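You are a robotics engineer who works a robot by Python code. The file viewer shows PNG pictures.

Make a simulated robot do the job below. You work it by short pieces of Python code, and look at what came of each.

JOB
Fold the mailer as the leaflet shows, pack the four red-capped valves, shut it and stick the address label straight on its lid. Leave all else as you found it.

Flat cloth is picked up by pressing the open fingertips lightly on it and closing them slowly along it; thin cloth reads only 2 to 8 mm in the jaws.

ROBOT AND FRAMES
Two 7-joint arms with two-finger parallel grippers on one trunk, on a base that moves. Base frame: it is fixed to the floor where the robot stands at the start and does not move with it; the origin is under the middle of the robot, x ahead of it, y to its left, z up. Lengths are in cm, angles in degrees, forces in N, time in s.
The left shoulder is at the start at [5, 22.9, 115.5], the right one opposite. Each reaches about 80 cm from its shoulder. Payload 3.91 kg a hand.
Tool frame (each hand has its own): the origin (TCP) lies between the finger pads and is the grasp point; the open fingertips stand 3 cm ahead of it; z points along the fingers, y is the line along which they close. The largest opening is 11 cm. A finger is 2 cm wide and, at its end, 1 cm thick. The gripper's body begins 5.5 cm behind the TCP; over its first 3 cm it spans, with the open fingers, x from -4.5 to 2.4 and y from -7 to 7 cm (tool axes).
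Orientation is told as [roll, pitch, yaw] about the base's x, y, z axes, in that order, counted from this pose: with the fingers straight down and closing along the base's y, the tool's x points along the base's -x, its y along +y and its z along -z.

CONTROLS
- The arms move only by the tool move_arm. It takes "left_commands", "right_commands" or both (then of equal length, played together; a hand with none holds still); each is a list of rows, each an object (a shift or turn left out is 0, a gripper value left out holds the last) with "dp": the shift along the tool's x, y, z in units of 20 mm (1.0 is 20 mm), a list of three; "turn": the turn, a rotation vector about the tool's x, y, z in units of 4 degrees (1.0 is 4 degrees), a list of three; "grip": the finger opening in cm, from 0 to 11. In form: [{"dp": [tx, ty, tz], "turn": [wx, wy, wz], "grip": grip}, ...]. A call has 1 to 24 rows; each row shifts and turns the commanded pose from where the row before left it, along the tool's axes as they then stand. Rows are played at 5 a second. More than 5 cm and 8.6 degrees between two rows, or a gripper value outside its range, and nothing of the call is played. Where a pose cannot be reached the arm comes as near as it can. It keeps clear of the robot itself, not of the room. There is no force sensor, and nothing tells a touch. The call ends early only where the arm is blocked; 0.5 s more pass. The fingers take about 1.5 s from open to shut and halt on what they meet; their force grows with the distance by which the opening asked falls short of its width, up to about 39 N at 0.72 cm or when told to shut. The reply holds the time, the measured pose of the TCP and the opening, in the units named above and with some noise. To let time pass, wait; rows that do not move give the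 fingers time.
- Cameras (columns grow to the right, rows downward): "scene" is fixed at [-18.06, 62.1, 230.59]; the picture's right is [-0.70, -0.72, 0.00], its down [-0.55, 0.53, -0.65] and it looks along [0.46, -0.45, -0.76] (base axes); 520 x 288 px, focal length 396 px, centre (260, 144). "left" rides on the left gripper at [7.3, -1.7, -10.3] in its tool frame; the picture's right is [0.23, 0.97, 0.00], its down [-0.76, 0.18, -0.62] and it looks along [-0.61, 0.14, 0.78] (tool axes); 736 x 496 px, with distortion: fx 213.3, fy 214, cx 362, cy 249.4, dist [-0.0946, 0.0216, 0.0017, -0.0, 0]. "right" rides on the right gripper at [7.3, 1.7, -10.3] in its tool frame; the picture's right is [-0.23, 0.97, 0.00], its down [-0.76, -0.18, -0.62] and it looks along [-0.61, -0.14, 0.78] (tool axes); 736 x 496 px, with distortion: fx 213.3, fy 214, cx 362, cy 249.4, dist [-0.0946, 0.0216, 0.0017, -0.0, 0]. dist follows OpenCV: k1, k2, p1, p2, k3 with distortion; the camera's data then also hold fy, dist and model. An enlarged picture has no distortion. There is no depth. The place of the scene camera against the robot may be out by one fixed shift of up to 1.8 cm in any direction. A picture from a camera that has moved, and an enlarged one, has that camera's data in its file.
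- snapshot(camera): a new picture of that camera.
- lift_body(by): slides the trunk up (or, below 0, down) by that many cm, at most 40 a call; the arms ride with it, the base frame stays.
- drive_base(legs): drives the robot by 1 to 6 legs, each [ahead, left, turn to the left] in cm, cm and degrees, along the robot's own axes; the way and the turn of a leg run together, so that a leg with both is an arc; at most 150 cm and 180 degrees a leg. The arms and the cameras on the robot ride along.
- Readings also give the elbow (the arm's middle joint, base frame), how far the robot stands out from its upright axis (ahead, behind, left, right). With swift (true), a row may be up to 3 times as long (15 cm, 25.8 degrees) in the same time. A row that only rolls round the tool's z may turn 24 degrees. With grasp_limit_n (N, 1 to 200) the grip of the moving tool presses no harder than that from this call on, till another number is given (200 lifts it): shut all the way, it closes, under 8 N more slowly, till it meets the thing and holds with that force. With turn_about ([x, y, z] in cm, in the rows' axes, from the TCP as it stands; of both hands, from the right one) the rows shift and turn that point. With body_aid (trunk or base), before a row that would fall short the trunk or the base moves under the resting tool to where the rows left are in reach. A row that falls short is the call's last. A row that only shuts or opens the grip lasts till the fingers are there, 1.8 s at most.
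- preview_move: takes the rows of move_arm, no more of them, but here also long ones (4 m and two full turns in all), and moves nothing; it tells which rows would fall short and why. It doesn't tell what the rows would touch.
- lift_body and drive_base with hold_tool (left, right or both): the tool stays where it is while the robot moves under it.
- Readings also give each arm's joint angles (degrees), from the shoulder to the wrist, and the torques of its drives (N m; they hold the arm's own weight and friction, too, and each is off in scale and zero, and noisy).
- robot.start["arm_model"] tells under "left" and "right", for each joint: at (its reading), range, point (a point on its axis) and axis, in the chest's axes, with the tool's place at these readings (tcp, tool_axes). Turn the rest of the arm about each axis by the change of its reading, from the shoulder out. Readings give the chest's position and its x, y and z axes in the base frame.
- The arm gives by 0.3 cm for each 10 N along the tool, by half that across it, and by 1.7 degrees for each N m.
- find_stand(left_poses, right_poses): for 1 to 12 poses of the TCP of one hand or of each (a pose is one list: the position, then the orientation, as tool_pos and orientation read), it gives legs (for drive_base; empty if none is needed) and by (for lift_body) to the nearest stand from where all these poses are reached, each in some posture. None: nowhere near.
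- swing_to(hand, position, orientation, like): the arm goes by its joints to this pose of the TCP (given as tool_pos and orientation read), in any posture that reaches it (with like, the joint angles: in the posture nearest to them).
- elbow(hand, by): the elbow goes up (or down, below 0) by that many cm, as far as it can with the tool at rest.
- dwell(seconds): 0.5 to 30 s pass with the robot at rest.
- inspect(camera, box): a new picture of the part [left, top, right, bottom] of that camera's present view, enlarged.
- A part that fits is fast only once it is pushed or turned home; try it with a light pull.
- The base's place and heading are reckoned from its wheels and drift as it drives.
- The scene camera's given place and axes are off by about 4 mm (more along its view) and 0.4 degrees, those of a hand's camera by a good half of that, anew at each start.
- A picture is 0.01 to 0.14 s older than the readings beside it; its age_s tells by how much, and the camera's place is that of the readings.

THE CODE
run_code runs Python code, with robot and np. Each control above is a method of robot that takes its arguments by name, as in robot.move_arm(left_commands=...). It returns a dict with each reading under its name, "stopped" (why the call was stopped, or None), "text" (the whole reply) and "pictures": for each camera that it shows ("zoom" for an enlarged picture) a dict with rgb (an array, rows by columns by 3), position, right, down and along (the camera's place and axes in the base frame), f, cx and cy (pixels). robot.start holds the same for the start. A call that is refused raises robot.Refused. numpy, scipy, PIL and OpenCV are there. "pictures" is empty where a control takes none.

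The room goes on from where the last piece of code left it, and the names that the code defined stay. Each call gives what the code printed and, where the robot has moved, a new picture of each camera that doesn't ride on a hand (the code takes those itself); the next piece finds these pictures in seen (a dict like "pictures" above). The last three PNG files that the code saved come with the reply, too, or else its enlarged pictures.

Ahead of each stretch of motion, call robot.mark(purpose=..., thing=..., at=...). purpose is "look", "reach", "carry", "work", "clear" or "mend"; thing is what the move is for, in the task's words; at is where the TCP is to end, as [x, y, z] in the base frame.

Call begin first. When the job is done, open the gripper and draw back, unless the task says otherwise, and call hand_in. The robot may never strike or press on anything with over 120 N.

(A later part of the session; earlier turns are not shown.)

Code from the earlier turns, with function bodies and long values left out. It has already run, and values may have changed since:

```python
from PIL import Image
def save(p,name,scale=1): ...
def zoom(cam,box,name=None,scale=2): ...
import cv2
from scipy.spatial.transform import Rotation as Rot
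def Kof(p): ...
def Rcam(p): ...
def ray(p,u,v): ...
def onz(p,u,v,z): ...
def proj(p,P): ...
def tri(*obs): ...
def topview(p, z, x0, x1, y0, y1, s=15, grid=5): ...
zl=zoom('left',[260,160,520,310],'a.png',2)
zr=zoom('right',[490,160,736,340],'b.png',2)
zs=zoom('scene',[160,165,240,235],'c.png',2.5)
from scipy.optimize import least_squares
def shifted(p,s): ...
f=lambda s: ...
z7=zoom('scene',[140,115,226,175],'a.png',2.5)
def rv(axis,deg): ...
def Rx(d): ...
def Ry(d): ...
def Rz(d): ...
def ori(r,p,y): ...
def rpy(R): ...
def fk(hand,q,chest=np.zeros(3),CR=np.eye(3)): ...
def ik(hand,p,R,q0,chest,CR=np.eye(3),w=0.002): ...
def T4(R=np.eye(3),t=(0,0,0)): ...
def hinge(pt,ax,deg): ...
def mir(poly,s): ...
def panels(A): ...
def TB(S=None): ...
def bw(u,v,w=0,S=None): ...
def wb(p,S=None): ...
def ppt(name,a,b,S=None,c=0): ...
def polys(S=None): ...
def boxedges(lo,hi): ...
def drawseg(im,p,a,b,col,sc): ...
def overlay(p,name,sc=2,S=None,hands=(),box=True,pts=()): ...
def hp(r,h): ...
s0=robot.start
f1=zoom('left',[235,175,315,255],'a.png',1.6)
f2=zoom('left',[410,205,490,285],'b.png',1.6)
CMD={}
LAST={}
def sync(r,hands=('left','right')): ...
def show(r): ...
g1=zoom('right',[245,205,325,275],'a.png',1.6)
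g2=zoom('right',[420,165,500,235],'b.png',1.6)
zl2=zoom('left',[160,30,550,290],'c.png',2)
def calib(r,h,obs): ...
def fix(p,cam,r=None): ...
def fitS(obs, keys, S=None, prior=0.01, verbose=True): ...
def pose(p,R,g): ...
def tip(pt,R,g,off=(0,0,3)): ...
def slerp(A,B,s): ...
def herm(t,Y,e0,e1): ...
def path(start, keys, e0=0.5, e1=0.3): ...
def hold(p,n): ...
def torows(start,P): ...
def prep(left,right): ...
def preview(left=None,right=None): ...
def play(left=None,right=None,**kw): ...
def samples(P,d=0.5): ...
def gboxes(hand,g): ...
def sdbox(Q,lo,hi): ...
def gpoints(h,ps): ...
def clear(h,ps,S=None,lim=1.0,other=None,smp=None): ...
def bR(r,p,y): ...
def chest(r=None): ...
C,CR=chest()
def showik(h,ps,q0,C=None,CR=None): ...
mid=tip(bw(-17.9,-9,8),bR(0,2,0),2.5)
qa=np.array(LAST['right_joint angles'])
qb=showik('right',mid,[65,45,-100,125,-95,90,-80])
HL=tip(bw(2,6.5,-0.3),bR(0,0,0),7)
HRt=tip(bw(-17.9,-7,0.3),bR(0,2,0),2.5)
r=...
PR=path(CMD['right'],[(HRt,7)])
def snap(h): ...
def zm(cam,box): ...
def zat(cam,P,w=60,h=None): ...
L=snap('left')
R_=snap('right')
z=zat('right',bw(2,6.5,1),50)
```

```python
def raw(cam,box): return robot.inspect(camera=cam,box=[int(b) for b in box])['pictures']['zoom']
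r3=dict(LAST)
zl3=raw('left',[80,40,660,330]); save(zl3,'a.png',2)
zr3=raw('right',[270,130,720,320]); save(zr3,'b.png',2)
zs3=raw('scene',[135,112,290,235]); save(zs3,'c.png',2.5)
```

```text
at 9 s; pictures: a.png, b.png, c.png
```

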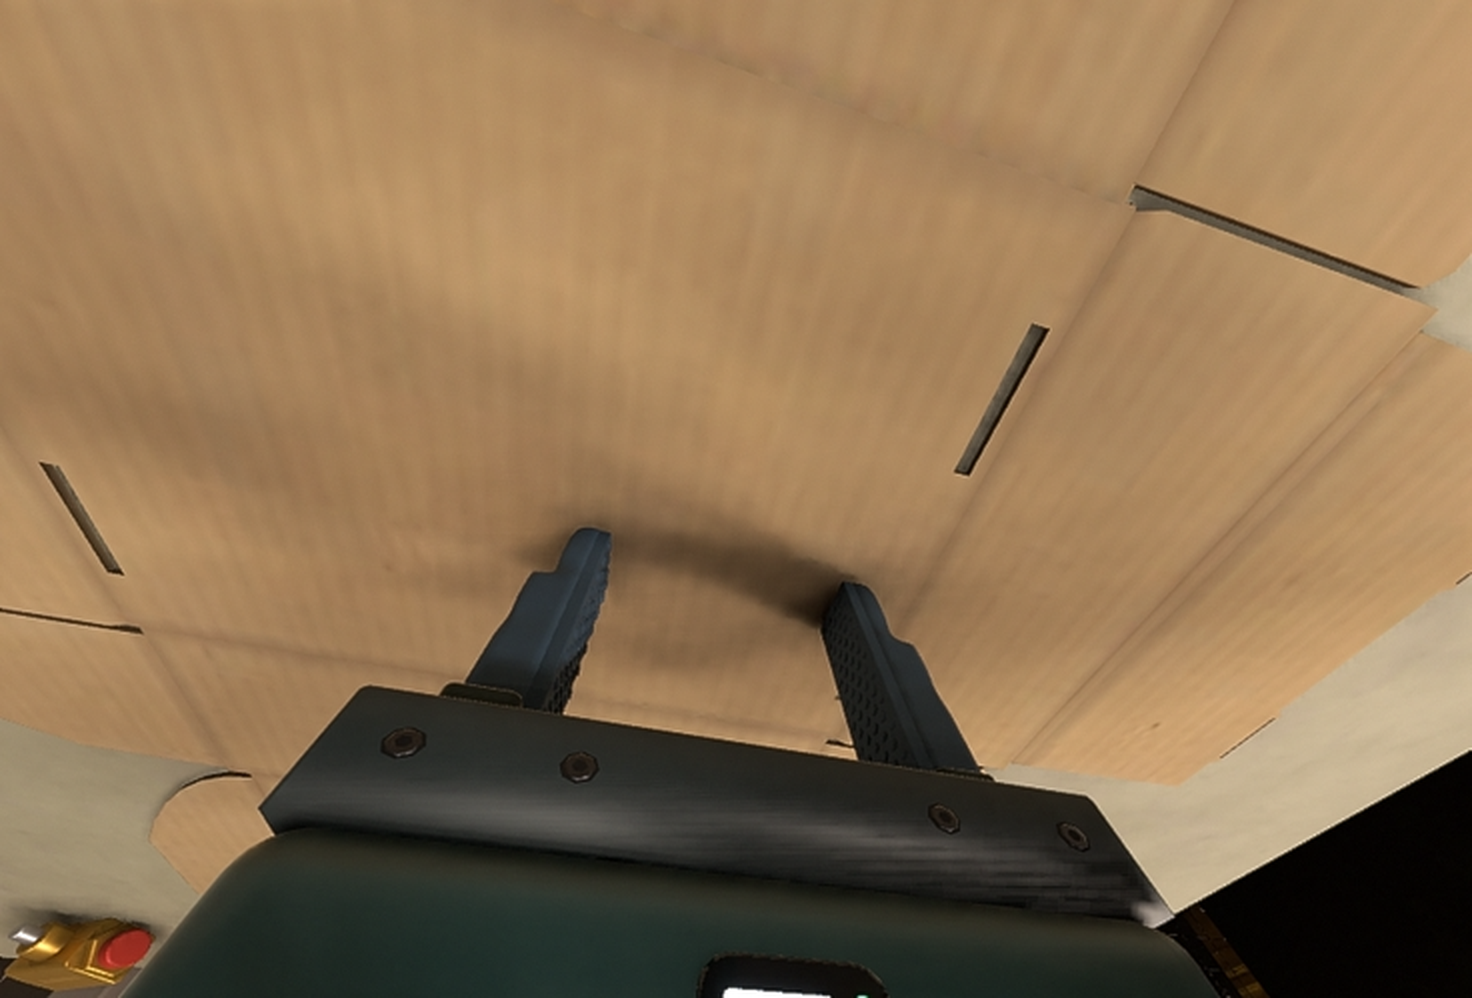

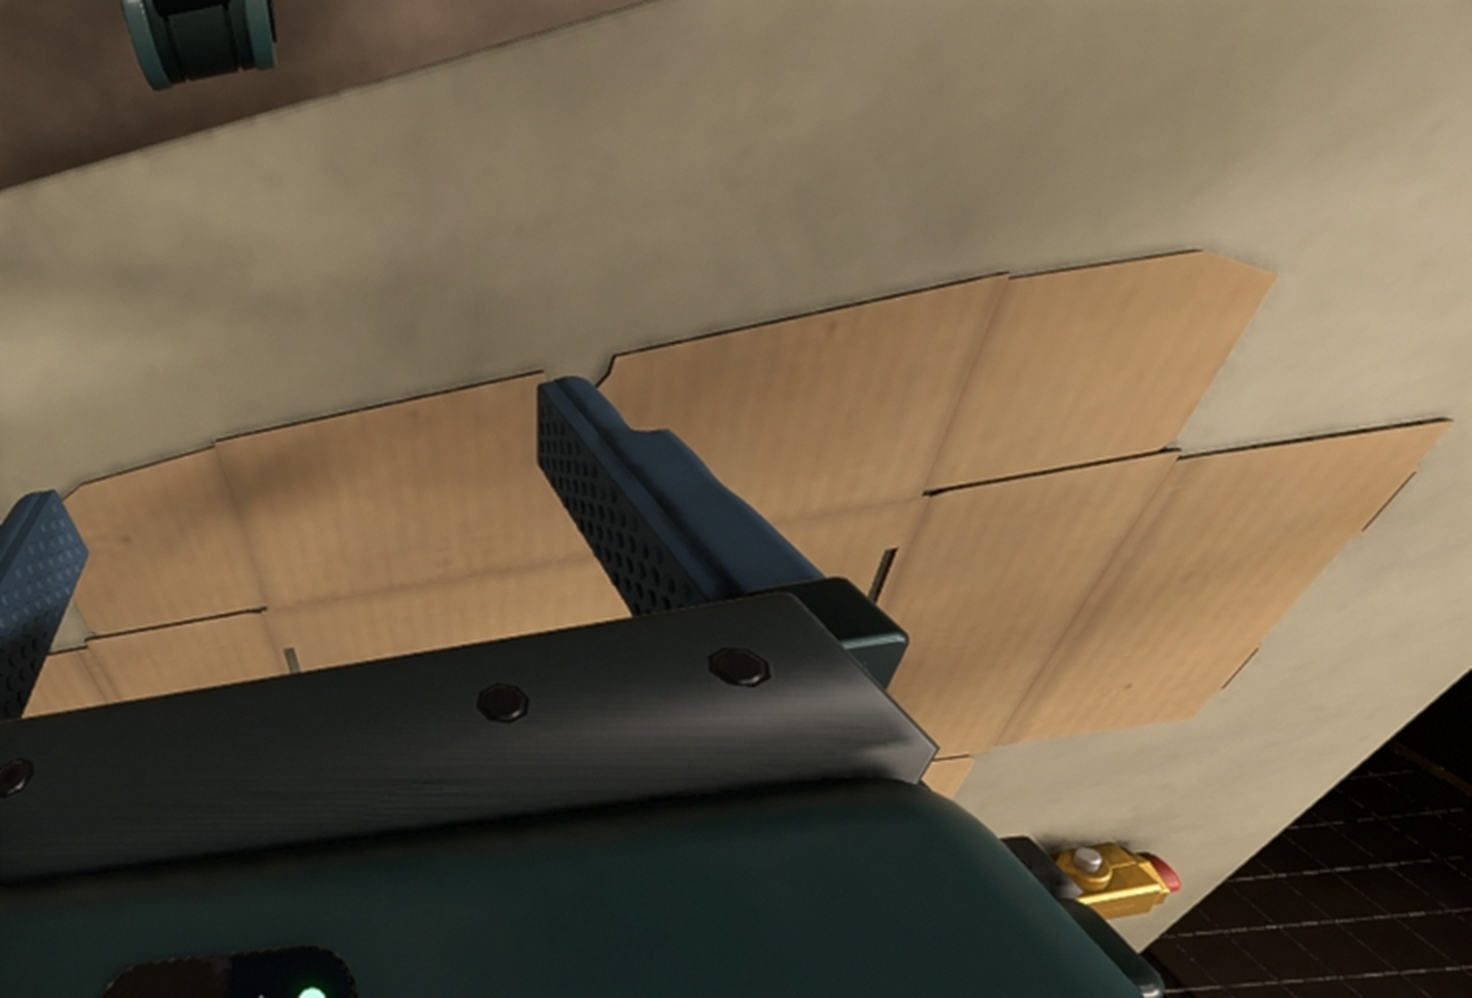

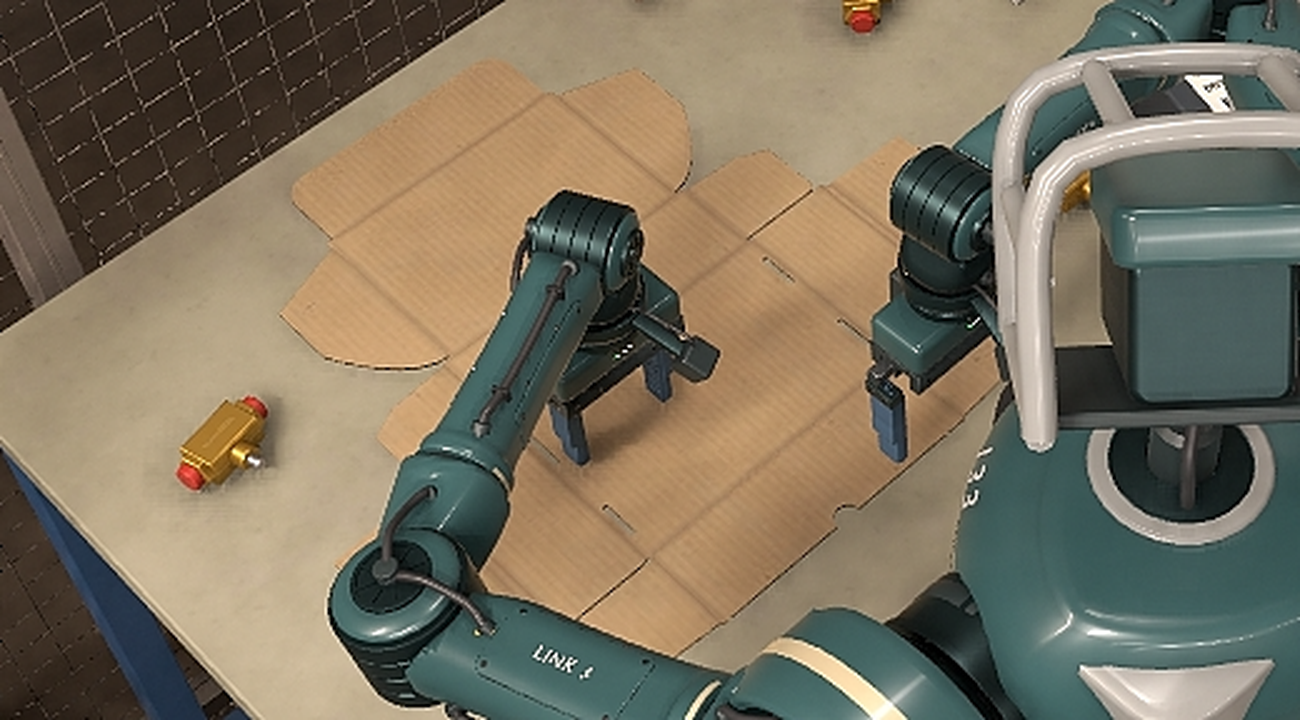

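```python
LM={'fw':(16.2,12.45),'no':(16.2,1.1),'s1':(6.05,12.12),'s2':(2.65,12.12),'in':(7.6,28.95),'e1':(15.5,17.7),'e2':(14.3,20.2),'ow':(8.3,20.7),'d1':(29.2,18.5),'d2':(23.4,18.5),'lc':(32.4,11.6),'dr':(16.5,11.6)}
r1={'left_orientation':[0,0,1.3],'right_orientation':[-0.1,0,1.2]}
OB=[]
def add(p,cam,r,ep,sc,lst):
    for n,su,sv,u,v in lst: OB.append((p,cam,None if cam=='scene' else ori(*r[cam+'_orientation']),ep,n,su,sv,u/sc,v/sc))
add(zl,'left',s0,0,2,[('s1',-1,1,952,656),('s2',-1,1,920,714),('e1',-1,1,1214,479),('e2',-1,1,1259,518),('no',-1,-1,699,365),('no',-1,1,765,378),('fw',-1,-1,348,299),('fw',-1,1,1084,440),('in',-1,1,1360,689),('s2',1,1,868,801),('s1',-1,-1,334,555),('s2',-1,-1,327,624),('s2',1,-1,316,721),('e1',-1,-1,178,283)])
add(zr,'right',s0,0,2,[('s1',-1,1,926,417),('s2',-1,1,874,488),('e1',-1,1,1327,129),('e2',-1,1,1397,148),('no',-1,-1,638,253),('no',-1,1,718,237),('fw',-1,-1,264,329),('fw',-1,1,1137,153),('s2',1,1,797,587),('s1',1,1,757,641),('dr',1,1,640,785),('d1',1,1,678,901),('e2',1,1,873,724)])
add(zl2,'left',r1,1,2,[('fw',-1,-1,520,73),('fw',-1,1,1206,293),('no',-1,-1,856,181),('no',-1,1,919,202),('s1',-1,-1,521,426),('s2',-1,-1,520,515),('s2',1,-1,517,629),('s1',1,-1,517,692),('s1',-1,1,1067,564),('s2',-1,1,1034,634),('s2',1,1,987,729),('s1',1,1,962,781),('in',-1,-1,42,256),('in',1,-1,161,650),('in',-1,1,1409,611),('e1',-1,-1,346,43),('e2',-1,-1,268,74),('e1',-1,1,1320,349),('e2',-1,1,1354,403),('ow',-1,-1,288,298),('ow',-1,1,1266,554),('dr',1,-1,520,848),('dr',1,1,893,912)])
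add(zl3,'left',r3,1,2,[('s1',-1,1,1041,326),('s2',-1,1,962,474),('s2',1,-1,47,463),('s1',1,-1,116,574),('ow',-1,1,1437,309),('in',1,1,1177,786),('dr',1,-1,251,777)])
add(zr3,'right',r3,1,2,[('fw',-1,-1,215,442),('fw',-1,1,1009,274),('no',-1,-1,543,374),('no',-1,1,616,357),('e1',-1,1,1201,251),('e2',-1,1,1277,274),('e1',-1,-1,82,485),('in',-1,1,1452,421),('in',1,1,1193,716),('ow',-1,1,1179,450),('ow',-1,-1,86,640),('s1',-1,1,890,549),('s1',-1,-1,289,649)])
add(zs,'scene',None,2,2.5,[('s1',-1,1,750,393),('s2',-1,1,700,346),('s2',1,1,617,269),('s1',1,1,568,222),('e1',-1,1,803,623),('e2',-1,1,734,645),('in',-1,1,455,680),('in',1,1,224,446),('ow',-1,1,629,559),('ow',1,1,374,315),('e1',1,1,327,172),('e2',1,1,299,226),('d1',1,1,129,8),('d2',1,1,208,82),('dr',1,1,424,80)])
add(z7,'scene',None,2,2.5,[('d1',1,1,246,609),('d2',1,1,337,695),('dr',1,1,593,694),('d1',1,-1,977,105),('d2',1,-1,1070,175),('dr',1,-1,1056,357),('lc',1,1,345,463),('lc',1,-1,802,153),('e1',1,-1,1187,287),('e2',1,-1,1247,270),('s1',1,-1,1238,494),('s2',1,-1,1296,542)])
add(zs3,'scene',None,2,2.5,[('fw',-1,1,725,622),('no',-1,1,836,527),('no',-1,-1,860,507),('in',1,-1,897,139),('s1',1,-1,766,259),('s2',1,-1,792,281),('s2',-1,-1,840,320)])
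FO=[(f1,'left',s0,(1,-5.5,3),(712,150)),(f1,'left',s0,(-1,-5.5,3),(712,406)),(f2,'left',s0,(1,5.5,3),(500,166)),(f2,'left',s0,(-1,5.5,3),(389,372))]
rr={'right_orientation':[-0.1,0,1.2],'right_tool_pos':[52.77,-29.03,106.79],'right_finger_gap':11}
FO+=[(g1,'right',rr,(1,-5.5,3),(595,173)),(g1,'right',rr,(-1,-5.5,3),(719,408)),(g2,'right',rr,(1,5.5,3),(351,258)),(g2,'right',rr,(-1,5.5,3),(351,535))]
def corr(p,Rt,c):
    q=dict(p); Rt=np.eye(3) if Rt is None else Rt
    Q=Rot.from_rotvec(Rt@c[3:6],degrees=True).as_matrix(); q['position']=np.array(p['position'])+Rt@c[:3]
    for k in ('right','down','along'): q[k]=Q@np.array(p[k])
    return q
names=list(LM); lm0=np.array([LM[n] for n in names])
def unpack(x): return {'left':x[0:6],'right':x[6:12],'scene':x[12:18]},x[18:21],x[21:24],x[24],x[25],x[26:].reshape(-1,2)
def res(x,pr=False):
    cc,p0,p1,z,k,dl=unpack(x); out=[]
    for p,cam,Rt,ep,n,su,sv,u,v in OB:
        i=names.index(n); a,b=(lm0[i]*k+dl[i])*(su,sv); ps=p0 if ep==0 else p1
        P=Rz(ps[2])@np.array([a,b,0])+(ps[0],ps[1],z); e=proj(corr(p,Rt,cc[cam]),P)[0]-(u,v); out+=list(e/0.8)
    for p,h,r,t,uv in FO:
        _,pp,Rt,g=hp(r,h); out+=list((proj(corr(p,Rt,cc[h]),pp+Rt@np.array(t))[0]-np.array(uv)/1.6)/5)
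    n=len(out)
    for h in ('left','right'): out+=list(cc[h]/np.array([.2,.2,.2,.25,.25,.25]))
    out+=list(cc['scene']/np.array([1.3,1.3,1.3,.35,.35,.35])); out+=list(dl.ravel()/0.1)
    if USEZ: out.append((z-85.32)/0.05)
    return np.array(out)
for USEZ in (False,True):
    x0=np.r_[np.zeros(18),66.5,4.8,1.2,66,4.5,1.3,85,0.98,np.zeros(2*len(names))]
    s=least_squares(res,x0,loss='soft_l1'); cc,p0,p1,z,k,dl=unpack(s.x)
    print('cost',round(s.cost,1),{a:b.round(2).tolist() for a,b in cc.items()},p0.round(2),p1.round(2),round(z,2),round(k,4))
print({n:(lm0[i]*k+dl[i]).round(2).tolist() for i,n in enumerate(names)}); print(np.abs(s.fun).max(),s.fun[:2*len(OB)].std())
```

```text
cost 63.8 {'left': [0.11, -0.2, -0.08, 0.02, 0.05, 0.17], 'right': [-0.2, -0.09, -0.07, -0.35, 0.49, -0.09], 'scene': [-0.42, 0.11, -1.4, 0.27, 0.18, 0.07]} [65.81  4.34  1.2 ] [65.57  4.44  1.21] 85.13 0.9821
cost 65.8 {'left': [0.15, -0.19, -0.15, 0.03, 0.03, 0.17], 'right': [-0.19, -0.1, -0.12, -0.37, 0.49, -0.11], 'scene': [-0.38, 0.03, -1.47, 0.28, 0.18, 0.08]} [65.74  4.33  1.21] [65.53  4.44  1.21] 85.23 0.9809
{'fw': [15.84, 12.21], 'no': [15.83, 1.13], 's1': [5.94, 11.86], 's2': [2.63, 11.87], 'in': [7.51, 28.45], 'e1': [15.3, 17.34], 'e2': [14.06, 19.87], 'ow': [8.23, 20.24], 'd1': [28.62, 18.2], 'd2': [22.9, 18.18], 'lc': [31.74, 11.39], 'dr': [16.16, 11.48]}
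4.655447008642 0.9167314227478359
at 9 s; pictures: none, as the robot has not moved
```

```python
CC=cc; KS=0.981
def fix(p,cam,r=None): return corr(p,None if cam=='scene' else ori(*(r or LAST)[cam+'_orientation']),CC[cam])
HU,HV=8.15,12.5; FE=15.85; WV=12.21; LU=16.0; TU=31.75; LV=11.4; OW=20.25; IW=20.9; IE=28.45; TE=38.9
def panels(A):
    g=lambda k:A.get(k,0.)
    Tf=hinge((-HU,0,0),(0,1,0),g('front')); Tb=hinge((HU,0,0),(0,-1,0),g('back'))
    Tl=Tb@hinge((LU,0,0),(0,-1,0),g('lid')); Tt=Tl@hinge((TU,0,0),(0,-1,0),g('tuck'))
    P={'base':(np.eye(4),[(-HU,-HV),(HU,-HV),(HU,HV),(-HU,HV)]),
       'front':(Tf,[(-HU,-WV),(-HU,WV),(-FE,WV),(-FE,1.13),(-14.75,0),(-FE,-1.13),(-FE,-WV)]),
       'back':(Tb,[(HU,-WV),(LU,-WV),(LU,WV),(HU,WV)]),
       'lid':(Tl,[(LU,-LV),(TU,-LV),(TU,LV),(LU,LV)]),
       'tuck':(Tt,[(TU,-10.95),(TE-1.9,-10.85),(TE-.6,-10.3),(TE,-8.95),(TE,8.95),(TE-.6,10.3),(TE-1.9,10.85),(TU,10.95)])}
    for n,s in (('L',1),('R',-1)):
        P['fe'+n]=(Tf@hinge((0,WV*s,0),(s,0,0),g('fe'+n)),mir([(-8.35,WV),(-8.35,19.87),(-14.06,19.87),(-15.3,17.34),(-15.7,WV)],s))
        P['be'+n]=(Tb@hinge((0,WV*s,0),(s,0,0),g('be'+n)),mir([(8.35,WV),(8.35,19.87),(14.06,19.87),(15.3,17.34),(15.7,WV)],s))
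        P['dust'+n]=(Tl@hinge((0,LV*s,0),(s,0,0),g('dust'+n)),mir([(16.16,LV),(16.75,13.3),(18.5,15.2),(22.9,18.2),(28.62,18.2),(31.1,LV)],s))
        Ts=hinge((0,HV*s,0),(s,0,0),g('side'+n)); Tr=Ts@hinge((0,OW*s,0),(s,0,0),g('roll'+n)/2); Ti=Tr@hinge((0,IW*s,0),(s,0,0),g('roll'+n)/2)
        P['side'+n]=(Ts,mir([(-8.23,HV),(8.23,HV),(8.23,OW),(-8.23,OW)],s))
        P['in'+n]=(Ti,mir([(-7.82,IW),(7.82,IW),(7.5,IE),(5.8,IE),(5.7,IE+.3),(2.85,IE+.3),(2.75,IE),(-2.75,IE),(-2.85,IE+.3),(-5.7,IE+.3),(-5.8,IE),(-7.5,IE)],s))
        for j,(a,b) in enumerate(((2.63,5.94),(-5.94,-2.63))):
            P['slot%s%d'%(n,j)]=(np.eye(4),mir([(a,11.64),(b,11.64),(b,12.09),(a,12.09)],s))
    return P
ST=dict(x=65.53,y=4.44,z=85.28,yaw=1.21); ZT=85.08
HL=pose(CMD['left'][0]+[0,0,0.35],CMD['left'][1],7)
HRt=tip(bw(-FE-0.6,-7,-0.2-0.2),bR(0,2,0),2.5,off=(-1,0,3))
robot.mark(purpose='reach',thing='mailer front wall',at=HRt[0].round(1).tolist())
a=pose(HRt[0]+[0,0,0.9],HRt[1],2.5)
r=play(left=path(CMD['left'],[(HL,4)]),right=path(CMD['right'],[(a,6),(HRt,4)]))
print(r['right_joint torques'],r['left_joint torques'])
z=zat('right',bw(-FE,-7,0),70); overlay(z,'a.png',2,hands=[hp(LAST,'right')])
```

```text
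t 10.8 stopped None chest [18.39, 4.63, 114.92] base [18.15, 5.04, 1.5]
left [67.75 10.94 88.3 ] [-0.1, -0.1, 1.2] gap 7.02 | err [ 0.02 -0.12  0.79] [-0.1 -0.1 -0.1] | q [76.3, 18.9, -84.5, 82.7, 77.1, -89.3, 63.3] elb [52.02, 36.45, 108.23]
right [48.44 -2.88 88.01] [-0.1, 1.6, 1.4] gap 2.44 | err [0.1  0.04 0.1 ] [-0.1 -0.4  0.2] | q [74.0, 33.4, -91.5, 128.1, -105.1, 90.1, -85.2] elb [50.54, -33.03, 107.75]
[7.43, 0.78, 3.98, 2.02, 0.25, -0.1, -0.07] [8.72, 0.0, 2.3, -0.84, -0.57, 0.74, -0.04]
at 11 s; pictures: scene, a.png
```

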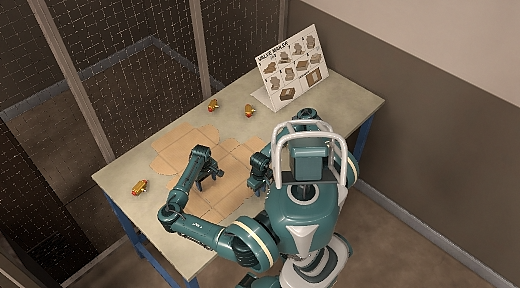

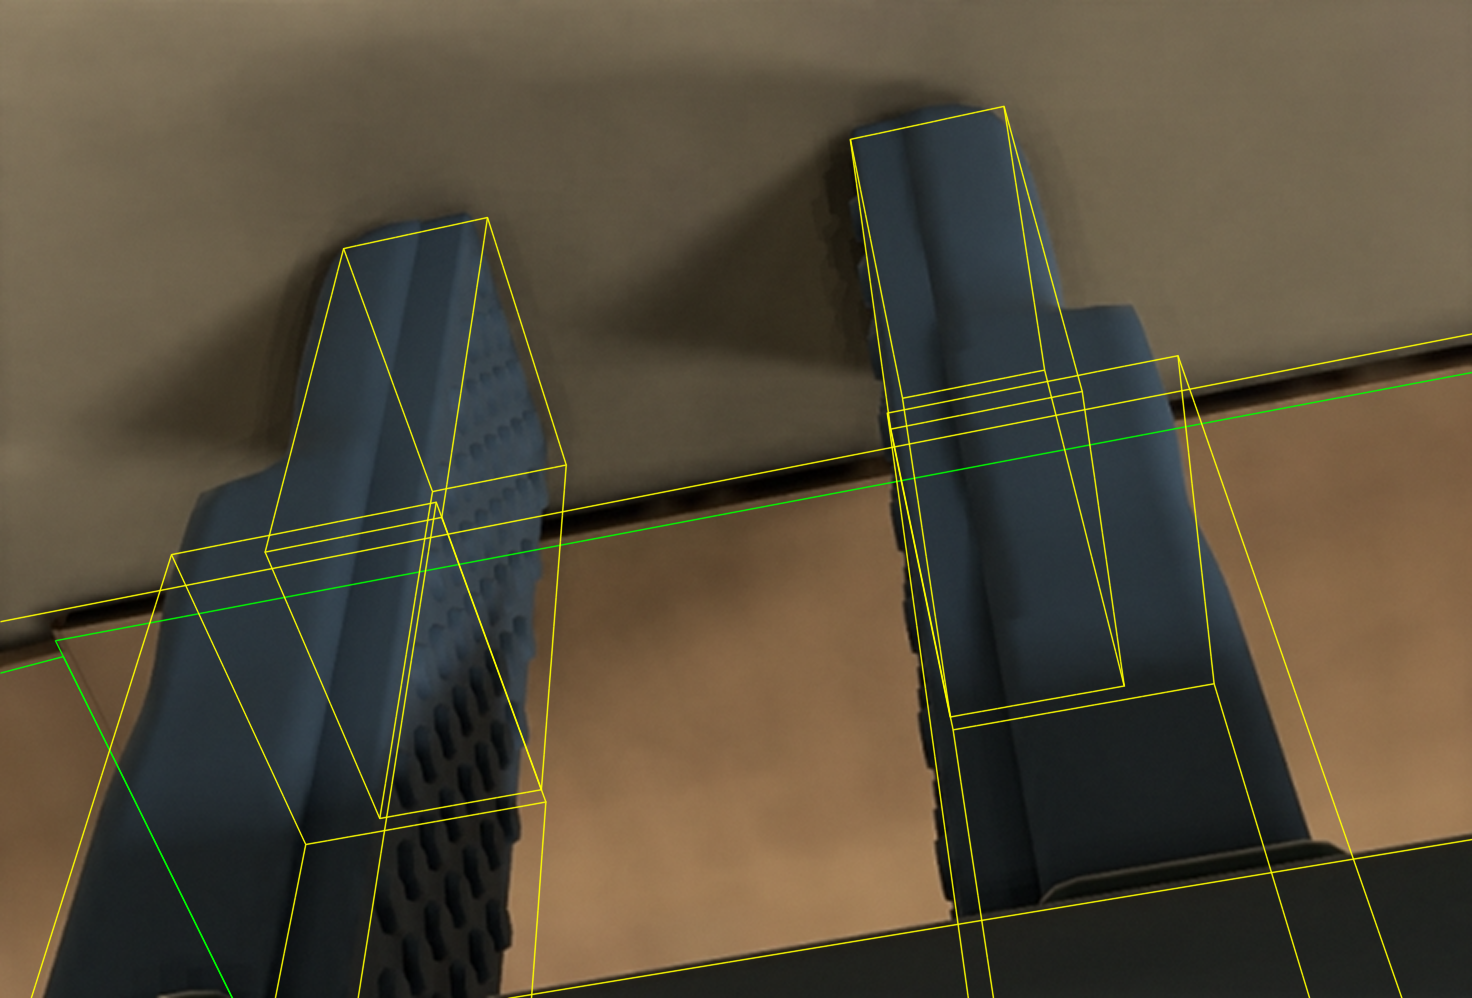

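```python
ZT=85.0
def fr(r,th,pitch,g=2.5,v=-7):
    t=np.radians(th); return tip(bw(-HU-r*np.cos(t),v,-0.2+r*np.sin(t)),bR(0,pitch,0),g,off=(-1,0,3))
k0=tip(bw(-FE-0.2,-7,-0.5),bR(0,2,0),2.5,off=(-1,0,3)); k1=tip(bw(-FE+0.25,-7,-0.48),bR(0,2,0),2.5,off=(-1,0,3))
P1=[k0,k1,k1]+[fr(7.38,1,2),fr(7.32,5,1),fr(7.26,10,-2),fr(7.2,16,-6),fr(7.15,23,-11),fr(7.05,30,-16),fr(6.8,37,-20),fr(6.4,44,-20),fr(6.0,52,-20)]
P2=[fr(5.7,62,-20),fr(5.6,73,-18),fr(5.6,84,-15),fr(5.6,94,-12),fr(5.6,102,-10),fr(5.6,108,-10)]
preview(right=P1+P2)
for ps,th in ((P1[8],30),(P1[-1],57),(P2[2],86),(P2[-1],110)): print(th,clear('right',ps,dict(ST,front=th),other=CMD['left']),'|',clear('left',CMD['left'],dict(ST,front=th)))
```

```text
preview(18): every row is in reach
30 front[f-:-0.4 f+:-0.3] | base[f-:-0.4 f+:-0.3] table:-0.49
57 front[f-:0.2 f+:0.2] | base[f-:-0.4 f+:-0.3] table:-0.49
86 front[f+:0.2 f-:0.2] | base[f-:-0.4 f+:-0.3] table:-0.49
110 front[f+:0.1 f-:0.2] | base[f-:-0.4 f+:-0.3] table:-0.49
at 11 s; pictures: scene
```

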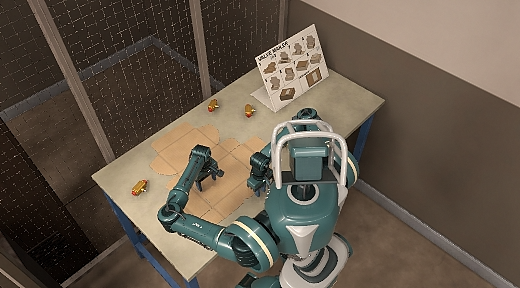

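```python
robot.mark(purpose='work',thing='mailer front wall',at=P2[-1][0].round(1).tolist())
r=play(right=P1)
R_=snap('right'); overlay(R_,'a.png',2,S=dict(ST,front=57))
z=zm('scene',[170,140,280,225]); overlay(z,'b.png',2.5,S=dict(ST,front=57))
```

```text
t 13.7 stopped None chest [18.49, 4.64, 114.91] base [18.15, 5.04, 1.5]
left [67.91 10.77 88.36] [0.0, -0.2, 1.4] gap 7.01 | err [ 0.18 -0.29  0.85] [ 0.  -0.2  0.1] | q [76.3, 18.9, -84.5, 82.8, 77.0, -89.2, 63.5] elb [52.02, 36.45, 108.23]
right [52.   -2.93 92.34] [0.1, -20.1, 1.1] gap 2.44 | err [ 0.13 -0.08  0.05] [ 0.1 -0.1 -0.1] | q [80.3, 32.7, -92.5, 135.9, -120.8, 94.9, -77.5] elb [51.16, -32.52, 110.43]
at 14 s; pictures: scene, a.png, b.png
```

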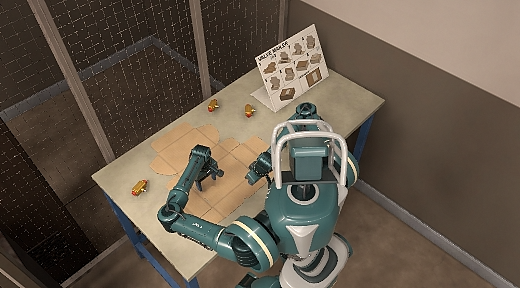

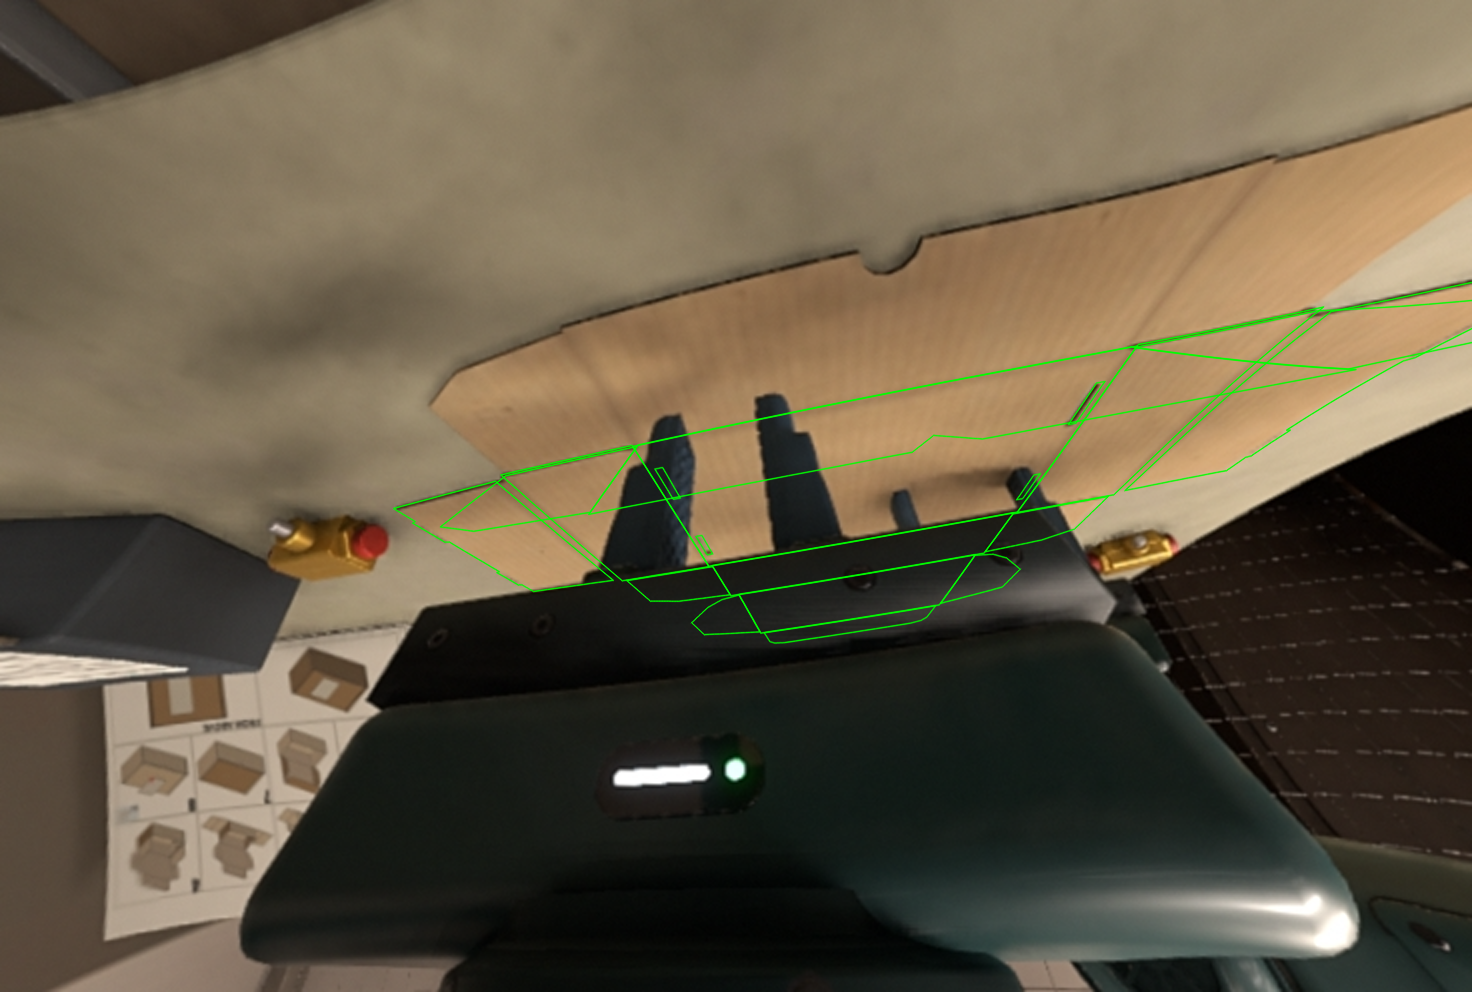

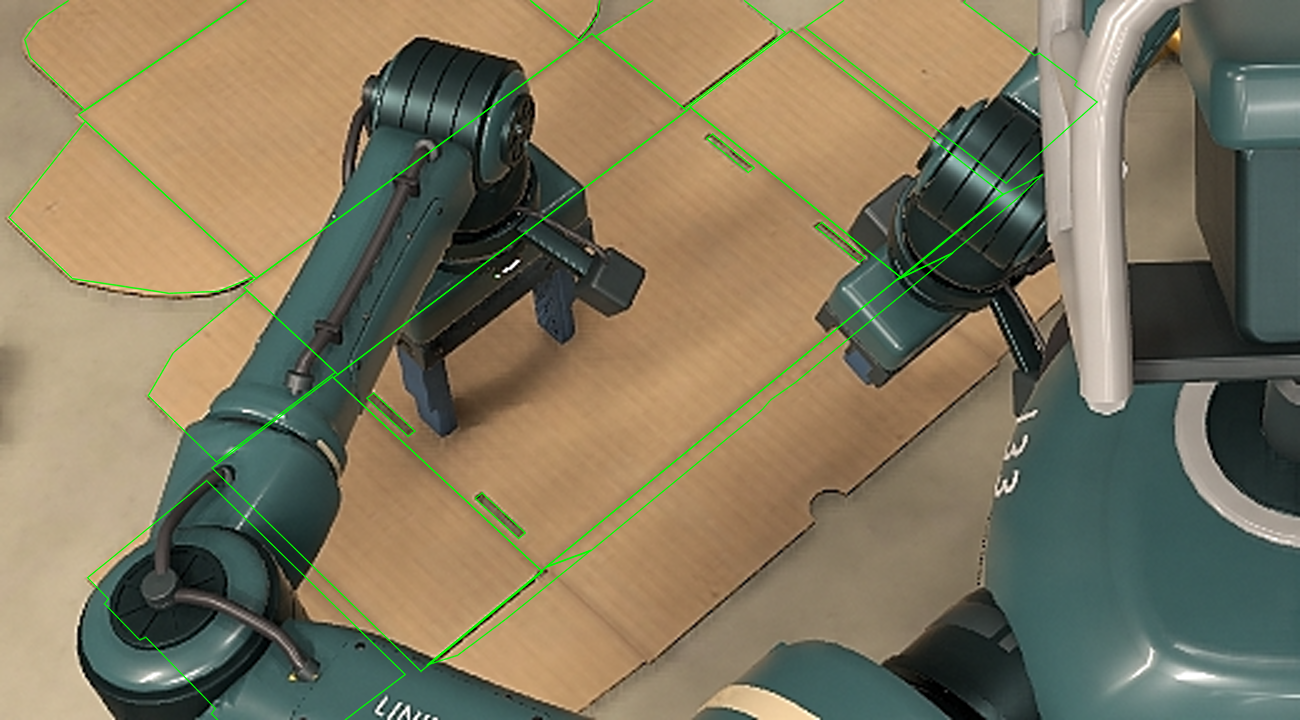

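```python
zl4=raw('left',[80,40,660,330]); overlay(fix(zl4,'left'),'a.png',2)
zr4=zm('right',[200,60,700,300]); overlay(zr4,'b.png',2)
zs4=raw('scene',[135,112,290,235])
d=cv2.absdiff(zs4['rgb'],zs3['rgb']); Image.fromarray(cv2.resize(np.clip(d.astype(int)*4,0,255).astype(np.uint8),None,fx=2.5,fy=2.5)).save('c.png')
print(LAST['left_joint torques'])
```

```text
[8.13, 0.47, 1.89, -0.56, -0.21, 0.27, -0.12]
at 14 s; pictures: a.png, b.png, c.png
```

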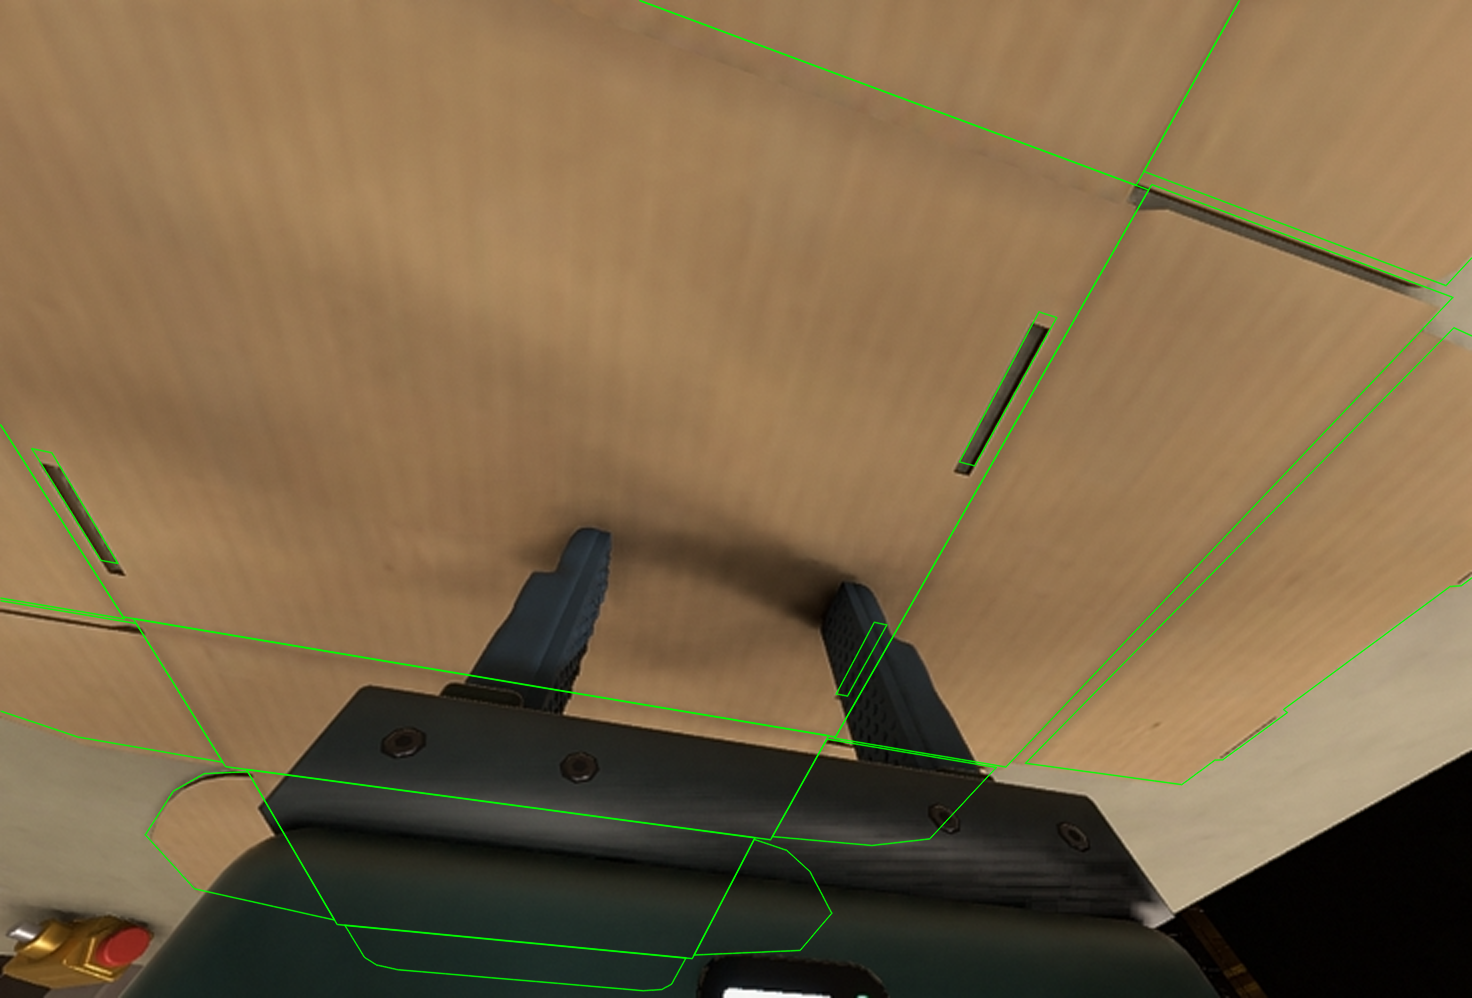

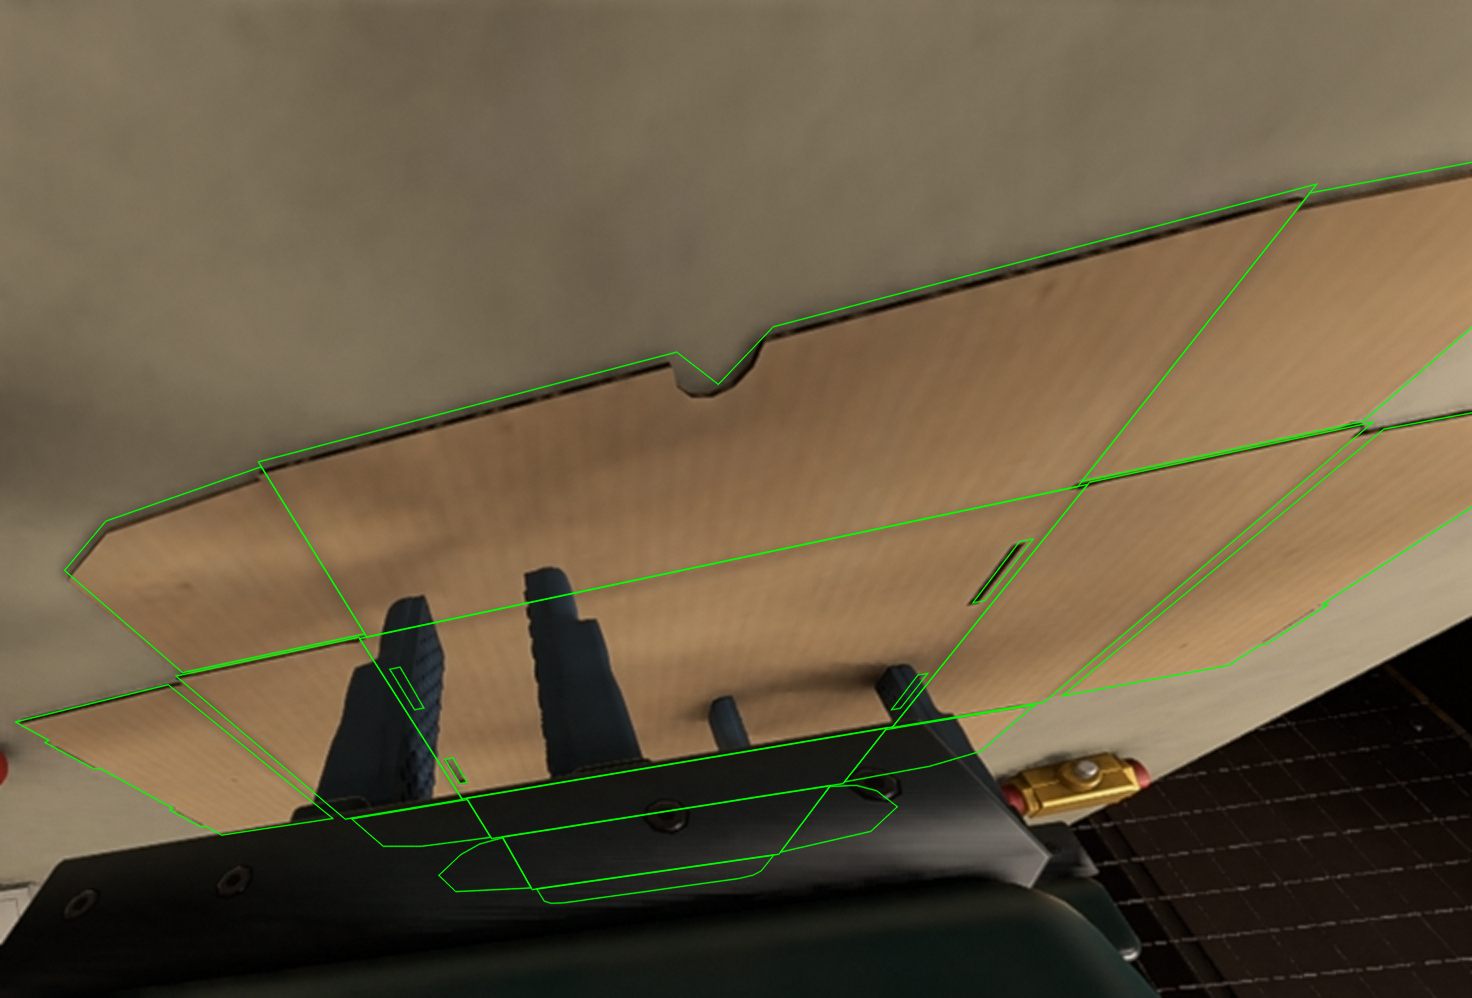

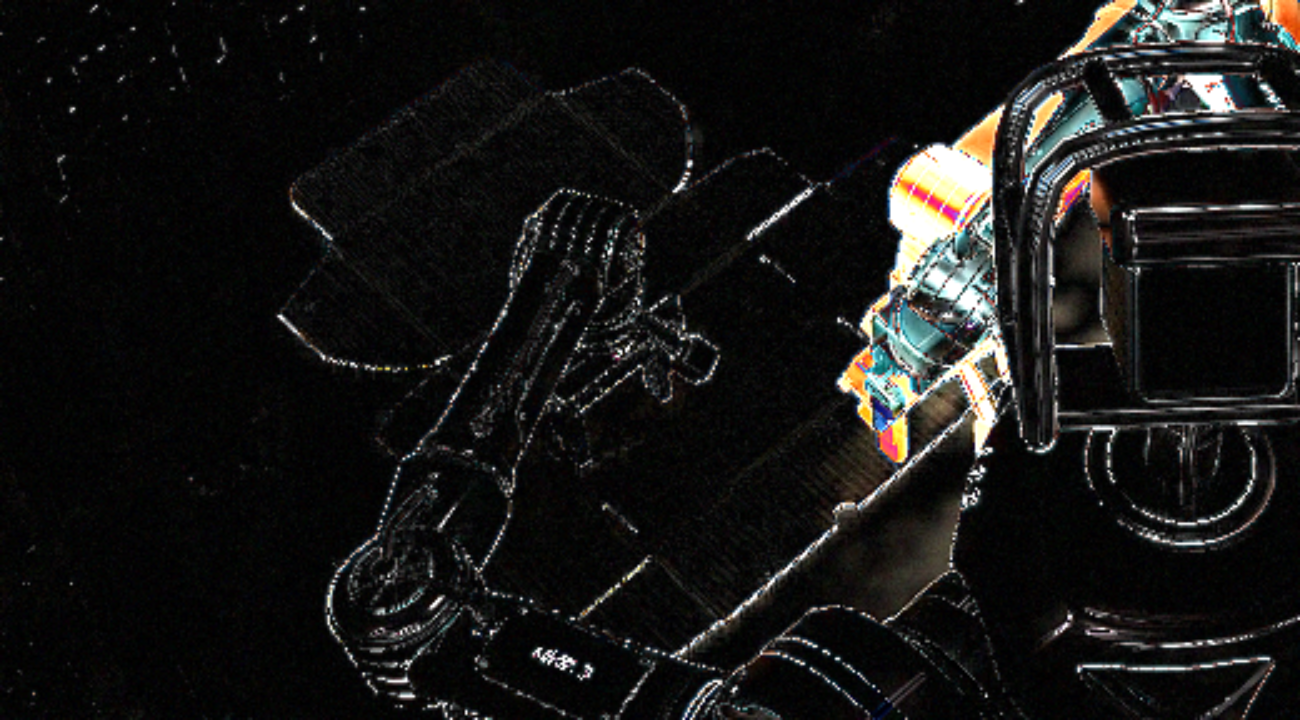

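```python
q=fix(zl4,'left')
ST=fitS([(q,2,'base',-5.94,11.86,1041,326),(q,2,'base',-2.63,11.86,962,474),(q,2,'base',2.63,-11.86,48,464),(q,2,'base',5.94,-11.86,117,574),(zr4,2,'base',-FE,-WV,263,473),(zr4,2,'base',-FE,WV,1305,201),(zr4,2,'base',-FE,-1.13,670,366),(zr4,2,'base',-FE,1.13,766,341)],['x','y','yaw'])
def fp(u,w,tilt,g=11,v=-9): return tip(bw(u,v,w),Rz(ST['yaw'])@Ry(-tilt)@ori(0,0,-90),g,off=(0,-g/2,3))
def fpa(r,th,tilt,g=11,v=-9):
    t=np.radians(th); return fp(-HU-r*np.cos(t),-0.2+r*np.sin(t),tilt,g,v)
PR=path(CMD['right'],[(fp(-FE-0.7,1.0,3),13),(fp(-FE-0.5,-0.42,2.5),4)])+[fp(-FE-0.15,-0.42,2.5),fp(-FE+0.12,-0.42,2.5),fp(-FE+0.12,-0.42,2.5)]
preview(right=PR+[fpa(7.3,20,12),fpa(6,52,20,8),fpa(5.6,84,15,4),fpa(5.6,110,5,4)])
for ps,th in ((PR[6],0),(PR[10],0),(PR[-1],0),(fpa(6,52,20,8),57),(fpa(5.6,110,5,4),110)): print(th,clear('right',ps,dict(ST,front=th),other=CMD['left']))
```

```text
{'x': 65.82, 'y': 4.44, 'yaw': 1.49} res [-1.  1. -0. -1.  2.  0. -1. -2. -1.  1. -3. -2.  2. -1.  1. -1.]
Traceback (most recent call last):
  File "code26", line 8, in <module>
    preview(right=PR+[fpa(7.3,20,12),fpa(6,52,20,8),fpa(5.6,84,15,4),fpa(5.6,110,5,4)])
    ~~~~~~~^^^^^^^^^^^^^^^^^^^^^^^^^^^^^^^^^^^^^^^^^^^^^^^^^^^^^^^^^^^^^^^^^^^^^^^^^^^^
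  File "code15", line 38, in preview
    D,Rw,n=prep(left,right)
           ~~~~^^^^^^^^^^^^
  File "code15", line 35, in prep
    assert a<=5 and b<=8.6,(h,a,b,[round(np.linalg.norm(x['dp'])*2,1) for x in Rw[h]],[round(np.linalg.norm(x['turn'])*4,1) for x in Rw[h]])
           ^^^^^^^^^^^^^^^
AssertionError: ('right', np.float64(3.5594243860489576), np.float64(10.0), [np.float64(0.2), np.float64(0.3), np.float64(0.3), np.float64(0.4), np.float64(0.4), np.float64(0.4), np.float64(0.4), np.float64(0.4), np.float64(0.4), np.float64(0.4), np.float64(0.4), np.float64(0.3), np.float64(0.3), np.float64(0.4), np.float64(0.5), np.float64(0.4), np.float64(0.2), np.float64(0.3), np.float64(0.3), np.float64(0.0), np.float64(3.6), np.float64(2.6), np.float64(1.5), np.float64(3.1)], [np.float64(5.7), np.float64(7.1), np.float64(8.1), np.float64(8.9), np.float64(9.3), np.float64(9.4), np.float64(9.2), np.float64(8.7), np.float64(7.9), np.float64(6.7), np.float64(5.2), np.float64(3.5), np.float64(1.4), np.float64(0.2), np.float64(0.1), np.float64(0.1), np.float64(0.1), np.float64(0.0), np.float64(0.0), np.float64(0.0), np.float64(9.5), np.float64(8.0), np.float64(5.0), np.float64(10.0)])
at 14 s; pictures: none, as the robot has not moved
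```

```python
def retime(D,vmax=4.7,wmax=8.3):
    n=len(next(iter(D.values()))); c=np.ones(n)
    for h,P in D.items():
        Q=[CMD[h]]+P
        for i in range(n): c[i]=max(c[i],np.linalg.norm(Q[i+1][0]-Q[i][0])/vmax,np.degrees(np.linalg.norm(Rot.from_matrix(Q[i][1].T@Q[i+1][1]).as_rotvec()))/wmax)
    if c.max()<=1.02: return D
    # stretch only the runs of rows that are too fast
    ts=[];i=0
    while i<n:
        if c[i]<=1: ts.append(i+1.); i+=1; continue
        j=i
        while j<n and c[j]>1: j+=1
        cs=np.r_[0,np.cumsum(c[i:j])]; m=int(np.ceil(cs[-1]-0.02*(j-i)))
        ts+=list(np.interp(np.arange(1,m+1)*cs[-1]/m,cs,np.arange(i,j+1))); i=j
    out={}
    for h,P in D.items():
        Q=[CMD[h]]+P; out[h]=[]
        for t in ts:
            k=min(int(np.ceil(t-1e-9))-1,n-1); s=t-k
            out[h].append(pose(Q[k][0]+(Q[k+1][0]-Q[k][0])*s,slerp(Q[k][1],Q[k+1][1],s),Q[k+1][2]))
    return out
def prep(left,right):
    D={h:list(P) for h,P in (('left',left),('right',right)) if P}
    n=max(len(P) for P in D.values())
    for h in D: D[h]+=[D[h][-1]]*(n-len(D[h]))
    D=retime(D); n=len(next(iter(D.values())))
    return D,{h:torows(CMD[h],D[h]) for h in D},n
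PR=path(CMD['right'],[(fp(-FE-0.7,1.0,3),11),(fp(-FE-0.5,-0.42,2.5),4)])+[fp(-FE-0.15,-0.42,2.5),fp(-FE+0.12,-0.42,2.5)]
preview(right=PR+[fpa(7.3,20,12),fpa(6,52,20,8),fpa(5.6,84,15,4),fpa(5.6,110,5,4)])
for ps,th in ((PR[6],0),(PR[10],0),(PR[-1],0),(fpa(6,52,20,8),57),(fpa(5.6,110,5,4),110)): print(th,clear('right',ps,dict(ST,front=th),other=CMD['left']))
```

```text
preview(25): every row is in reach
0 
0 other[cam:2.1]
0 base[f+:0.1] front[f-:-0.1] other[cam:2.1] table:-0.18
57 front[f-:0.2]
110 front[f-:-0.0] other[cam:1.6]
at 14 s; pictures: scene
```

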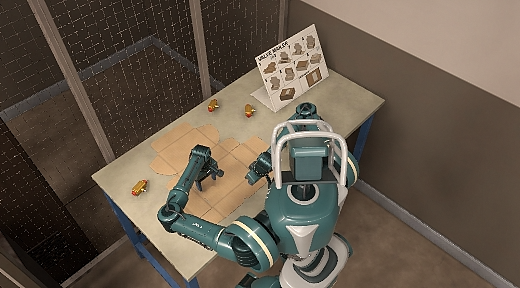

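```python
robot.mark(purpose='mend',thing='mailer front wall',at=PR[-1][0].round(1).tolist())
r=play(right=PR); print(r['right_joint torques'])
z=zat('right',bw(-FE,-9,0),40); save(z,'a.png',2)
R_=snap('right'); overlay(R_,'b.png',2)
```

```text
t 17.8 stopped None chest [18.4, 4.54, 114.88] base [18.15, 5.04, 1.5]
left [67.91 10.77 88.36] [0.0, -0.3, 1.4] gap 7.01 | err [ 0.18 -0.29  0.85] [ 0.  -0.3  0.1] | q [76.3, 18.9, -84.6, 82.7, 76.9, -89.1, 63.4] elb [52.02, 36.45, 108.23]
right [55.52 -4.78 88.33] [1.7, 0.0, -88.3] gap 10.99 | err [-0.17  0.05  0.23] [-0.   0.8  0.2] | q [65.4, 35.7, -78.3, 118.5, -110.5, 96.2, -11.0] elb [48.37, -34.09, 104.38]
[10.1, 0.52, 5.56, 0.14, -1.1, -0.6, -0.08]
at 18 s; pictures: scene, a.png, b.png
```

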